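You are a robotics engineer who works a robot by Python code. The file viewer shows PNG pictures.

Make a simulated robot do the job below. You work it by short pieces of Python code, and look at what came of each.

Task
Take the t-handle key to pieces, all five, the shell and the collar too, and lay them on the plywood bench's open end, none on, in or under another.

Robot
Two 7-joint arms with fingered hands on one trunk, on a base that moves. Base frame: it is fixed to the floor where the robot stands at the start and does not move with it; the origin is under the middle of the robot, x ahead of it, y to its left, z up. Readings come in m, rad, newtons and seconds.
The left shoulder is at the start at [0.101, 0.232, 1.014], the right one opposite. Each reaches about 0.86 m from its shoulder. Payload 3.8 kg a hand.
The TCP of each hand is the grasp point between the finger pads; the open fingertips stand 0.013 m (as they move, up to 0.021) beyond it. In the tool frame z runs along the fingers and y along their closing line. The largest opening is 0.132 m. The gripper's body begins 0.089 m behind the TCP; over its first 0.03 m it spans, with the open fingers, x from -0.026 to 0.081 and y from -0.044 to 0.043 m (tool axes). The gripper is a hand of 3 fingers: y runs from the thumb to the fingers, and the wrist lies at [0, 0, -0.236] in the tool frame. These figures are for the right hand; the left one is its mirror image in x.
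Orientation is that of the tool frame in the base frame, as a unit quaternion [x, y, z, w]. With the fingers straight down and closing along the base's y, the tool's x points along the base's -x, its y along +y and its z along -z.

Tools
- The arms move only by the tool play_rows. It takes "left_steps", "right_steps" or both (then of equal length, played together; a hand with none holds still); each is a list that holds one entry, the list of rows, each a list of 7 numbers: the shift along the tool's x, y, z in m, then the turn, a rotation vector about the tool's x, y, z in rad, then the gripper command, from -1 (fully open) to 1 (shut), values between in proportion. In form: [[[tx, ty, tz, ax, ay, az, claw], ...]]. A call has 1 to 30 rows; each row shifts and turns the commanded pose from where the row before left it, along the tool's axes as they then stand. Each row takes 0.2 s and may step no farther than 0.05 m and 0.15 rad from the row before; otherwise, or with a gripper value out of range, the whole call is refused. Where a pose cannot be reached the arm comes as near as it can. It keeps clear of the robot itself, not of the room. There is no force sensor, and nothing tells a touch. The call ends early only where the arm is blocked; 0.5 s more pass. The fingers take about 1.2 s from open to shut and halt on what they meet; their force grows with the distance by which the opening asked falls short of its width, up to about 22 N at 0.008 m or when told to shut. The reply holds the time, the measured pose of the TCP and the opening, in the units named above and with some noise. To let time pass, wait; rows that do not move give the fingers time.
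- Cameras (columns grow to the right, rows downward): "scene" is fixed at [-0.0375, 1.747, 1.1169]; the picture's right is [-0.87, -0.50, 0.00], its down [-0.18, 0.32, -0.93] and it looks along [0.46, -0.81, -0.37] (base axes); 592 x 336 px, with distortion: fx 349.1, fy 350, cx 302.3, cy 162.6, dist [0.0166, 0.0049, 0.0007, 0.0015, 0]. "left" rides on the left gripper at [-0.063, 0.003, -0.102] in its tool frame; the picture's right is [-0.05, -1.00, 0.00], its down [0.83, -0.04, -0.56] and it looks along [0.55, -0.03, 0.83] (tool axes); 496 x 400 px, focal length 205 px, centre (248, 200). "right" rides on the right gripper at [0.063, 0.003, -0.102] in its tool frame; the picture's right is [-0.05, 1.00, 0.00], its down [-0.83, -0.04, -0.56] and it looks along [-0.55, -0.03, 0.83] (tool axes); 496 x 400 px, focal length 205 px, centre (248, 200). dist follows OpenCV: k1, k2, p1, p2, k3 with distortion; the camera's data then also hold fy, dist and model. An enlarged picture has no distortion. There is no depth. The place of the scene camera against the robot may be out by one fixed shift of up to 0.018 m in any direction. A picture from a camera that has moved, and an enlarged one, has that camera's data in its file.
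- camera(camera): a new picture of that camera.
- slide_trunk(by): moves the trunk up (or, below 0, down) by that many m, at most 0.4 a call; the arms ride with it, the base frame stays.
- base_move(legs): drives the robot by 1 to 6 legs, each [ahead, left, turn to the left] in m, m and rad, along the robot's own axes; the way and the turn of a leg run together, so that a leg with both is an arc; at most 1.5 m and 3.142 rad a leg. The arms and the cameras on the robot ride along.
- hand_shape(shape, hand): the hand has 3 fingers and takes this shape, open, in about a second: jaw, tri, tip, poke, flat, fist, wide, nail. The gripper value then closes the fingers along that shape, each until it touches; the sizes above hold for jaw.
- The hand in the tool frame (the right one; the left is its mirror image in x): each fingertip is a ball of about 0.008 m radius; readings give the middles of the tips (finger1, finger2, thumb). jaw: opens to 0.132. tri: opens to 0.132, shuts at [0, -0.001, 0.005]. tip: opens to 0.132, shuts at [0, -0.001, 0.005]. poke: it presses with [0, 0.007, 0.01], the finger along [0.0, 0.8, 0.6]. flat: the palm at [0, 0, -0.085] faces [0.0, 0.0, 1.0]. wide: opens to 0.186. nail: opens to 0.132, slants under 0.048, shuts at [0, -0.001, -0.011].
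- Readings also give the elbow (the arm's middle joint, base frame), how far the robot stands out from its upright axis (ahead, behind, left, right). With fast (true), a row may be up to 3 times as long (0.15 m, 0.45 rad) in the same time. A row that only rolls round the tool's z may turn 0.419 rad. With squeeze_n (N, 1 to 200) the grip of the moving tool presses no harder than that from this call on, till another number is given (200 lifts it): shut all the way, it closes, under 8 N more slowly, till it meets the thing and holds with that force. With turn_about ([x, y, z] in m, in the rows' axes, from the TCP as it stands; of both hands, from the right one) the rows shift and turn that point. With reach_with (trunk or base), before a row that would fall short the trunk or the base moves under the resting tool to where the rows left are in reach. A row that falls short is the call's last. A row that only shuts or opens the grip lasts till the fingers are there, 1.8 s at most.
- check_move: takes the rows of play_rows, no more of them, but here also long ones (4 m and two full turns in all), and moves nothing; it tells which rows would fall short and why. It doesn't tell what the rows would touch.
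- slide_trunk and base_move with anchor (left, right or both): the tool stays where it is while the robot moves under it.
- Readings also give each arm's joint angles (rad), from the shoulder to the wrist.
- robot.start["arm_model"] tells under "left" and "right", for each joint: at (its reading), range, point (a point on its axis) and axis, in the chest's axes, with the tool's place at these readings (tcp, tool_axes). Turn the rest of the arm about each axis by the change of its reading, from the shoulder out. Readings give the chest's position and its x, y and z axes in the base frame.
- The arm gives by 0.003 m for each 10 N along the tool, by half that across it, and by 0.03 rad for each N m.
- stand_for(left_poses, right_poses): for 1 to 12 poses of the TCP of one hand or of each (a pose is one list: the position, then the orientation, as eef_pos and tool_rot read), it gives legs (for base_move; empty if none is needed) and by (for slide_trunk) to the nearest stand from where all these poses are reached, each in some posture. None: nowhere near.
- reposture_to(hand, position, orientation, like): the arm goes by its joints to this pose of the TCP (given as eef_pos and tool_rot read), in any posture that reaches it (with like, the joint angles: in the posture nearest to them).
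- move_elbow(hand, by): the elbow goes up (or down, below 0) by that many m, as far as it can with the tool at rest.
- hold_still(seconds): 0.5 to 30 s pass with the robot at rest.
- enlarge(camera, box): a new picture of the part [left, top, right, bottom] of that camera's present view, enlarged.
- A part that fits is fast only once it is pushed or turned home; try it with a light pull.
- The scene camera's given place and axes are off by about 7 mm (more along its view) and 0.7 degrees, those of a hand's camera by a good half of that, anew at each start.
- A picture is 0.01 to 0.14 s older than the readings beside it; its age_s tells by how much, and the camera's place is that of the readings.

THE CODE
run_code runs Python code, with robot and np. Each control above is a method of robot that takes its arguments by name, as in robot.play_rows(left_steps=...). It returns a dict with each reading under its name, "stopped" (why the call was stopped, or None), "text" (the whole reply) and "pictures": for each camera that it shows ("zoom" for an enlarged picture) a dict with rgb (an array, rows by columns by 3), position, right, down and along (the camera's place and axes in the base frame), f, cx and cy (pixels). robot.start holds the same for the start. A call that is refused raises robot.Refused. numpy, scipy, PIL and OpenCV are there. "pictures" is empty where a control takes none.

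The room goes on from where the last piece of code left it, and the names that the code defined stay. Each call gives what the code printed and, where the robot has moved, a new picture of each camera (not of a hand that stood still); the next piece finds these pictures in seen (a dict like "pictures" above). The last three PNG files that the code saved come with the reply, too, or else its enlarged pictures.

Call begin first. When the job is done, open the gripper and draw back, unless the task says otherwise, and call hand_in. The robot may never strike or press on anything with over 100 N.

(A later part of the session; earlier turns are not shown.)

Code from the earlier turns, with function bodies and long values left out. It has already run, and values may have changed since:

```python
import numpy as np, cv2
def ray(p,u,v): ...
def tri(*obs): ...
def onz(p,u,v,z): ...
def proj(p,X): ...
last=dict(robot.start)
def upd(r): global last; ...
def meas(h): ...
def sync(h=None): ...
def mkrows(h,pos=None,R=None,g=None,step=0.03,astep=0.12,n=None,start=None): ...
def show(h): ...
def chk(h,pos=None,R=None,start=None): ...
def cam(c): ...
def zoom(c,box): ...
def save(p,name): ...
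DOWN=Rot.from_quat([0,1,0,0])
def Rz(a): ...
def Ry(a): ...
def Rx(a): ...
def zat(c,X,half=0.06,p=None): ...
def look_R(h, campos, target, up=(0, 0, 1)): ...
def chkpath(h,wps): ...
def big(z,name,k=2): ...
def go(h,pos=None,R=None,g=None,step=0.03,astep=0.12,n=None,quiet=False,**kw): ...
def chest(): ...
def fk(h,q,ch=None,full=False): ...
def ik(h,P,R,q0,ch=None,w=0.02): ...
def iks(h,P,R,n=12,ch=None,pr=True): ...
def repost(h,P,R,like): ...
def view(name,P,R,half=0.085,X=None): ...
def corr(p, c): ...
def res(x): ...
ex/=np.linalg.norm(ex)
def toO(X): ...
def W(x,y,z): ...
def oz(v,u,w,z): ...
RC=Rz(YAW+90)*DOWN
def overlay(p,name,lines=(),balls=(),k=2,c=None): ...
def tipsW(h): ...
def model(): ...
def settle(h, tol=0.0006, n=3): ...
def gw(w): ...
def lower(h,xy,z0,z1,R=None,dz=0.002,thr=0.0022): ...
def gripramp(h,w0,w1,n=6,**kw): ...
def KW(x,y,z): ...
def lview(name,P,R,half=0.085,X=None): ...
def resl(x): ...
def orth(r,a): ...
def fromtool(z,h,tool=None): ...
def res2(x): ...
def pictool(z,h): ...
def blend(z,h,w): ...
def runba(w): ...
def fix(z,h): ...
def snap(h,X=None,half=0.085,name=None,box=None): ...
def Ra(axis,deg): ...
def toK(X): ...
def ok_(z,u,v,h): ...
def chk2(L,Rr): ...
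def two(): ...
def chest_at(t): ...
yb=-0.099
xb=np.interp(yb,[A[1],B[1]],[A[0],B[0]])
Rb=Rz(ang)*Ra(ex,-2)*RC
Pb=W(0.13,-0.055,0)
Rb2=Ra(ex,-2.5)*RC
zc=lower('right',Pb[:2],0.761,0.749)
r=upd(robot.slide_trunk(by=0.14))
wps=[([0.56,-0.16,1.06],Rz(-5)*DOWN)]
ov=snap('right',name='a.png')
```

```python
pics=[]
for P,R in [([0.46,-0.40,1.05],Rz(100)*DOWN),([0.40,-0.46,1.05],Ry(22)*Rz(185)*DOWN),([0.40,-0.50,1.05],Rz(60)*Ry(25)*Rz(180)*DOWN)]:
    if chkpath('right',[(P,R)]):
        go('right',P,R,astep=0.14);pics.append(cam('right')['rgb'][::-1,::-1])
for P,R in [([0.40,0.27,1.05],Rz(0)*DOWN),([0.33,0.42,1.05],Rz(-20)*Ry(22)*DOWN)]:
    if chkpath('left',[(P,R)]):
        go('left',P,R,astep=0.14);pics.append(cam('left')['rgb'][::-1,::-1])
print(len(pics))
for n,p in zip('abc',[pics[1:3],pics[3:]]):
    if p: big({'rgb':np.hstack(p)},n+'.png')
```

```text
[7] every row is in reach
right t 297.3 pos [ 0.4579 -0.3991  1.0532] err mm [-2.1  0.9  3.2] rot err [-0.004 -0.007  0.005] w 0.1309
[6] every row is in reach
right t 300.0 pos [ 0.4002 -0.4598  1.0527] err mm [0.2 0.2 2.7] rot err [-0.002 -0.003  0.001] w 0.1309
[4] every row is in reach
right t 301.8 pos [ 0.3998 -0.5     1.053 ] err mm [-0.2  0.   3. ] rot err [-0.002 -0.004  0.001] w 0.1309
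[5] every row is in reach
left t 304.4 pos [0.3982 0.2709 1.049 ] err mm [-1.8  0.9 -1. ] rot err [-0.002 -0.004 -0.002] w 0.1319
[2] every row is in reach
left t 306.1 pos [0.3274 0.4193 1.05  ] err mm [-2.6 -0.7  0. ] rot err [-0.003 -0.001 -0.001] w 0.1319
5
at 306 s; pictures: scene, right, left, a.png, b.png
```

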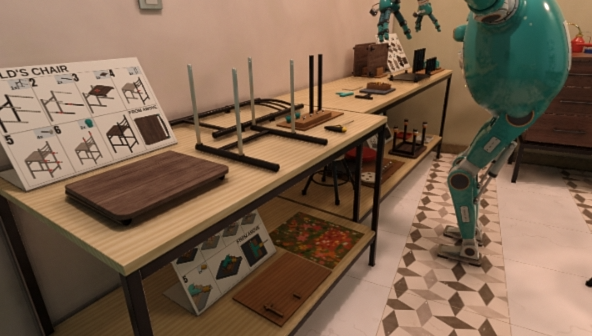

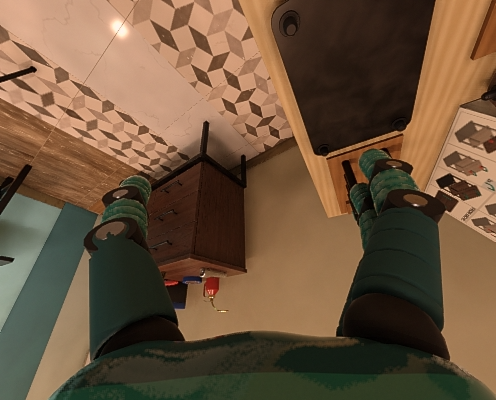

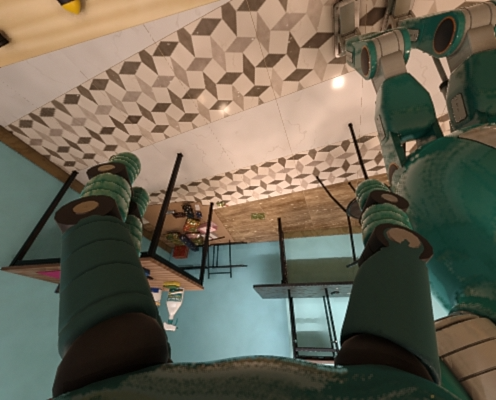

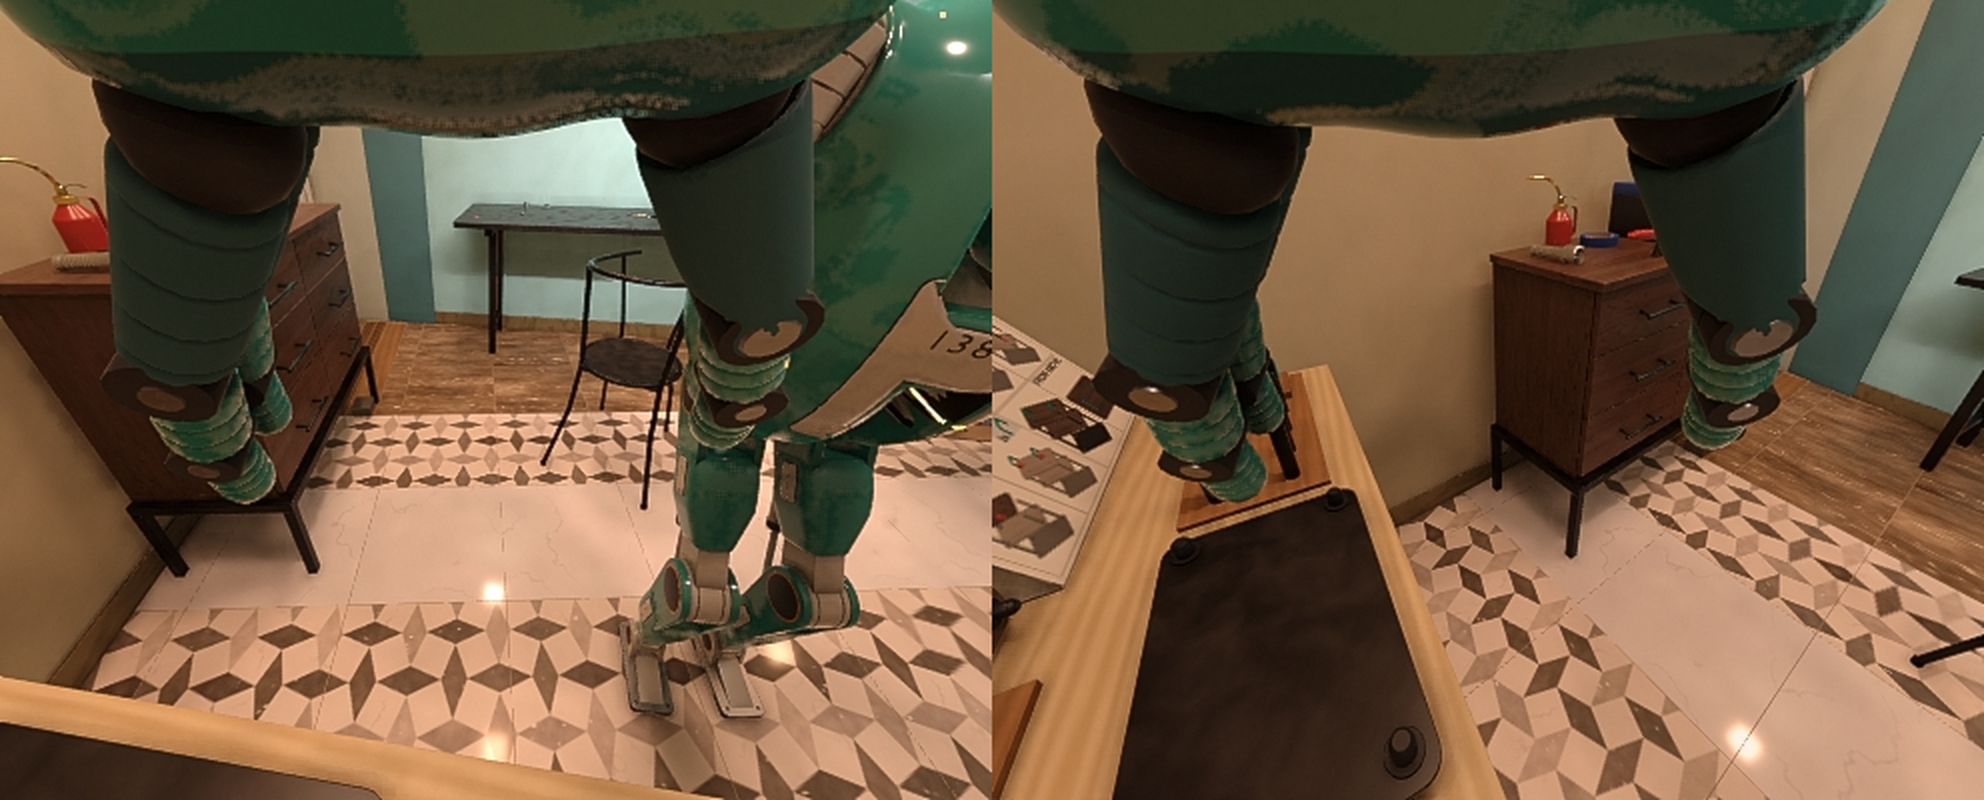

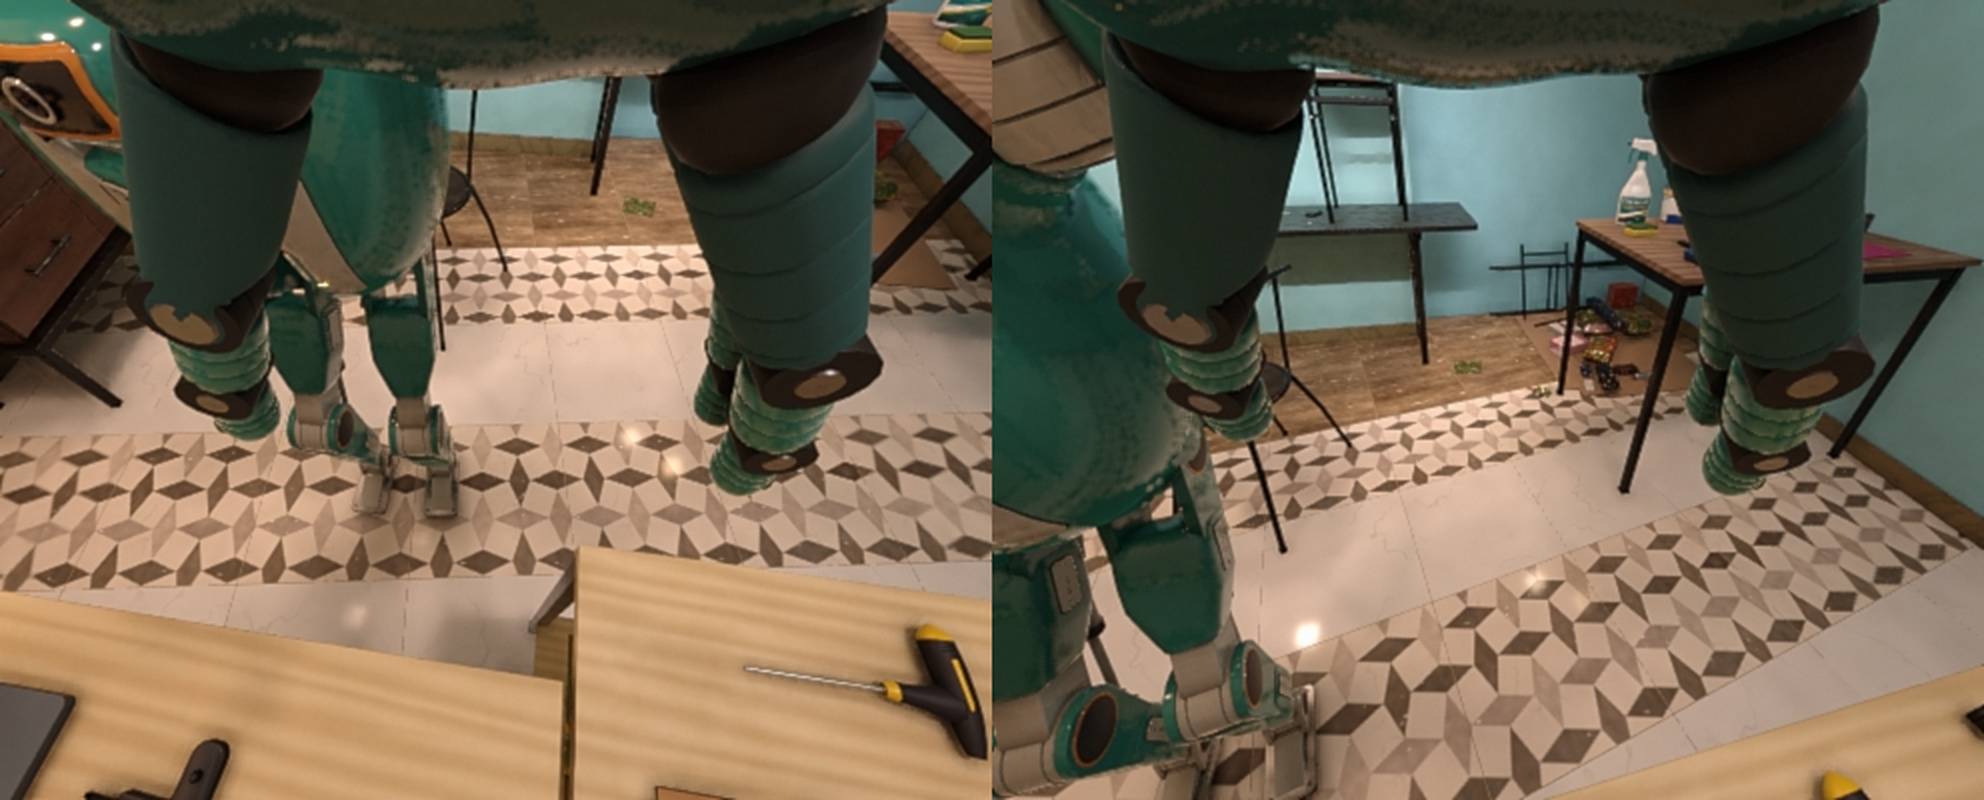

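```python
go('left',[0.38,0.30,1.05],Rz(30)*DOWN)
wps=[([0.44,-0.42,1.05],Rz(170)*DOWN),([0.50,-0.25,1.03],Rz(60)*DOWN),([0.52,-0.15,1.03],Rz(-5)*DOWN)]
if chkpath('right',wps):
    for P,R in wps: go('right',P,R,astep=0.14)
upd(robot.hold_still(seconds=3))
print('collar earlier',onz(ov,162,152,0.753))
f=snap('right',W(0.05,0.02,0.75),0.30,'a.png')
print('collar predicted px',proj(f,onz(ov,162,152,0.753))*2)
big(zoom('scene',[320,62,418,118]),'b.png')
```

```text
left t 308.1 pos [0.3793 0.3014 1.0509] err mm [-0.7  1.4  0.9] rot err [-0.001 -0.002  0.   ] w 0.1319
[5, 7, 4] every row is in reach
right t 310.5 pos [ 0.4387 -0.421   1.0519] err mm [-1.3 -1.   1.9] rot err [-0.006 -0.003  0.   ] w 0.1309
right t 313.9 pos [ 0.5    -0.2501  1.0329] err mm [ 0.  -0.1  2.9] rot err [-0.    -0.007  0.002] w 0.1309
right t 316.2 pos [ 0.5189 -0.1489  1.0335] err mm [-1.1  1.1  3.5] rot err [-0.004 -0.006  0.007] w 0.1309
collar earlier [ 0.6261 -0.3537  0.753 ]
collar predicted px [167.5735 456.0691]
at 319 s; pictures: scene, right, left, a.png, b.png
```

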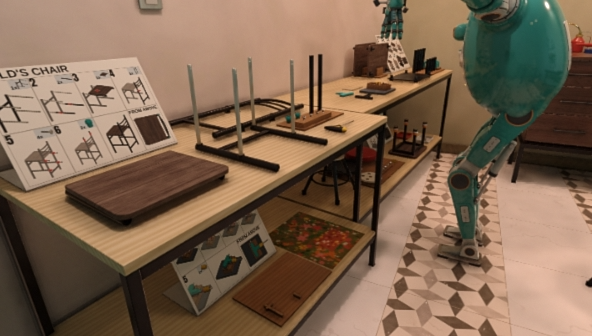

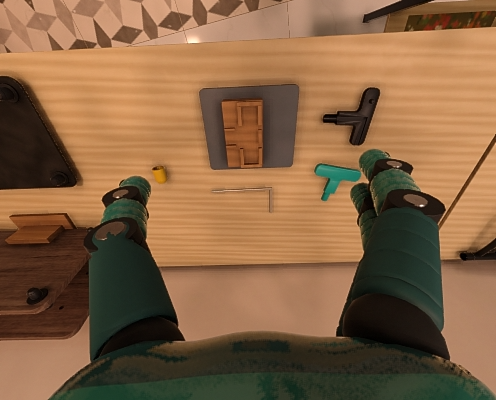

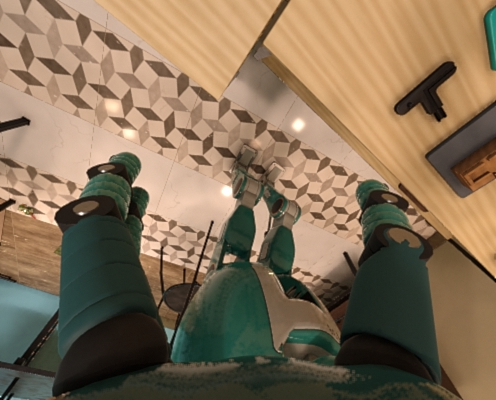

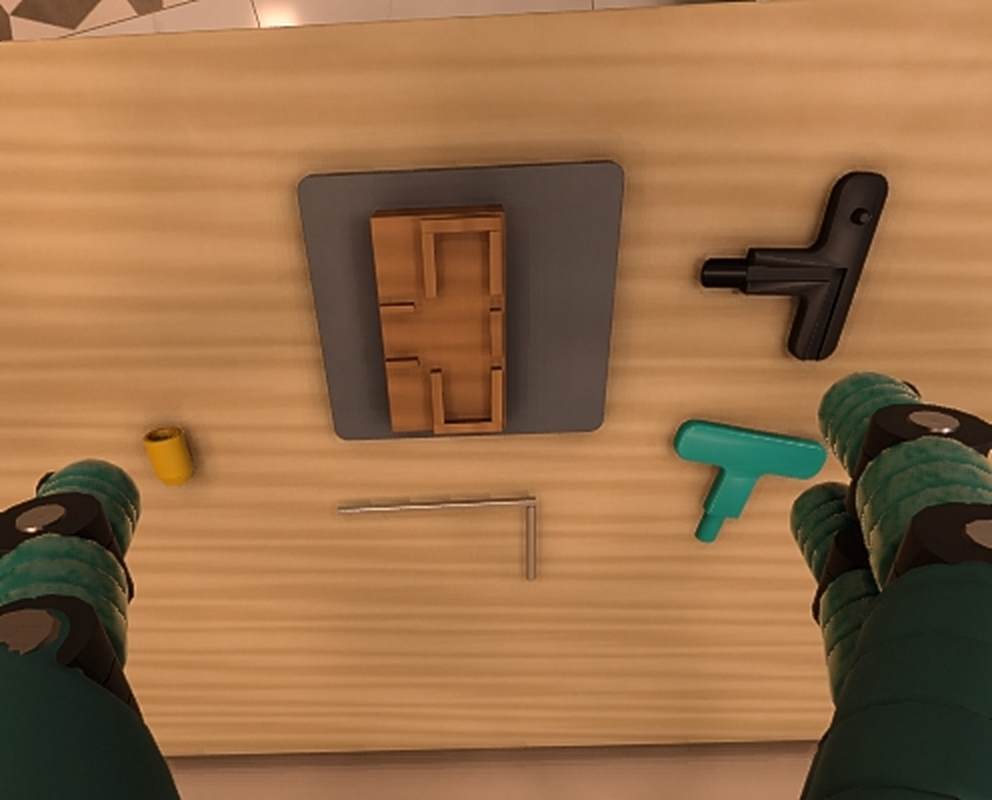

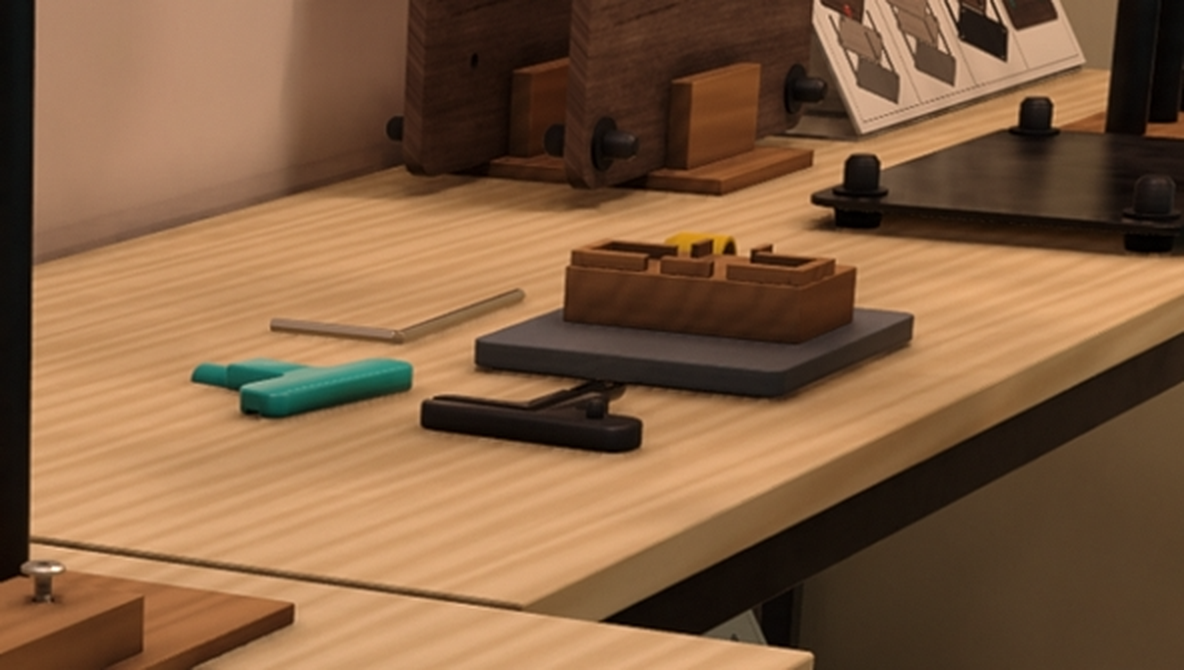

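Request:
hand_in()

```text
Handed in.
```

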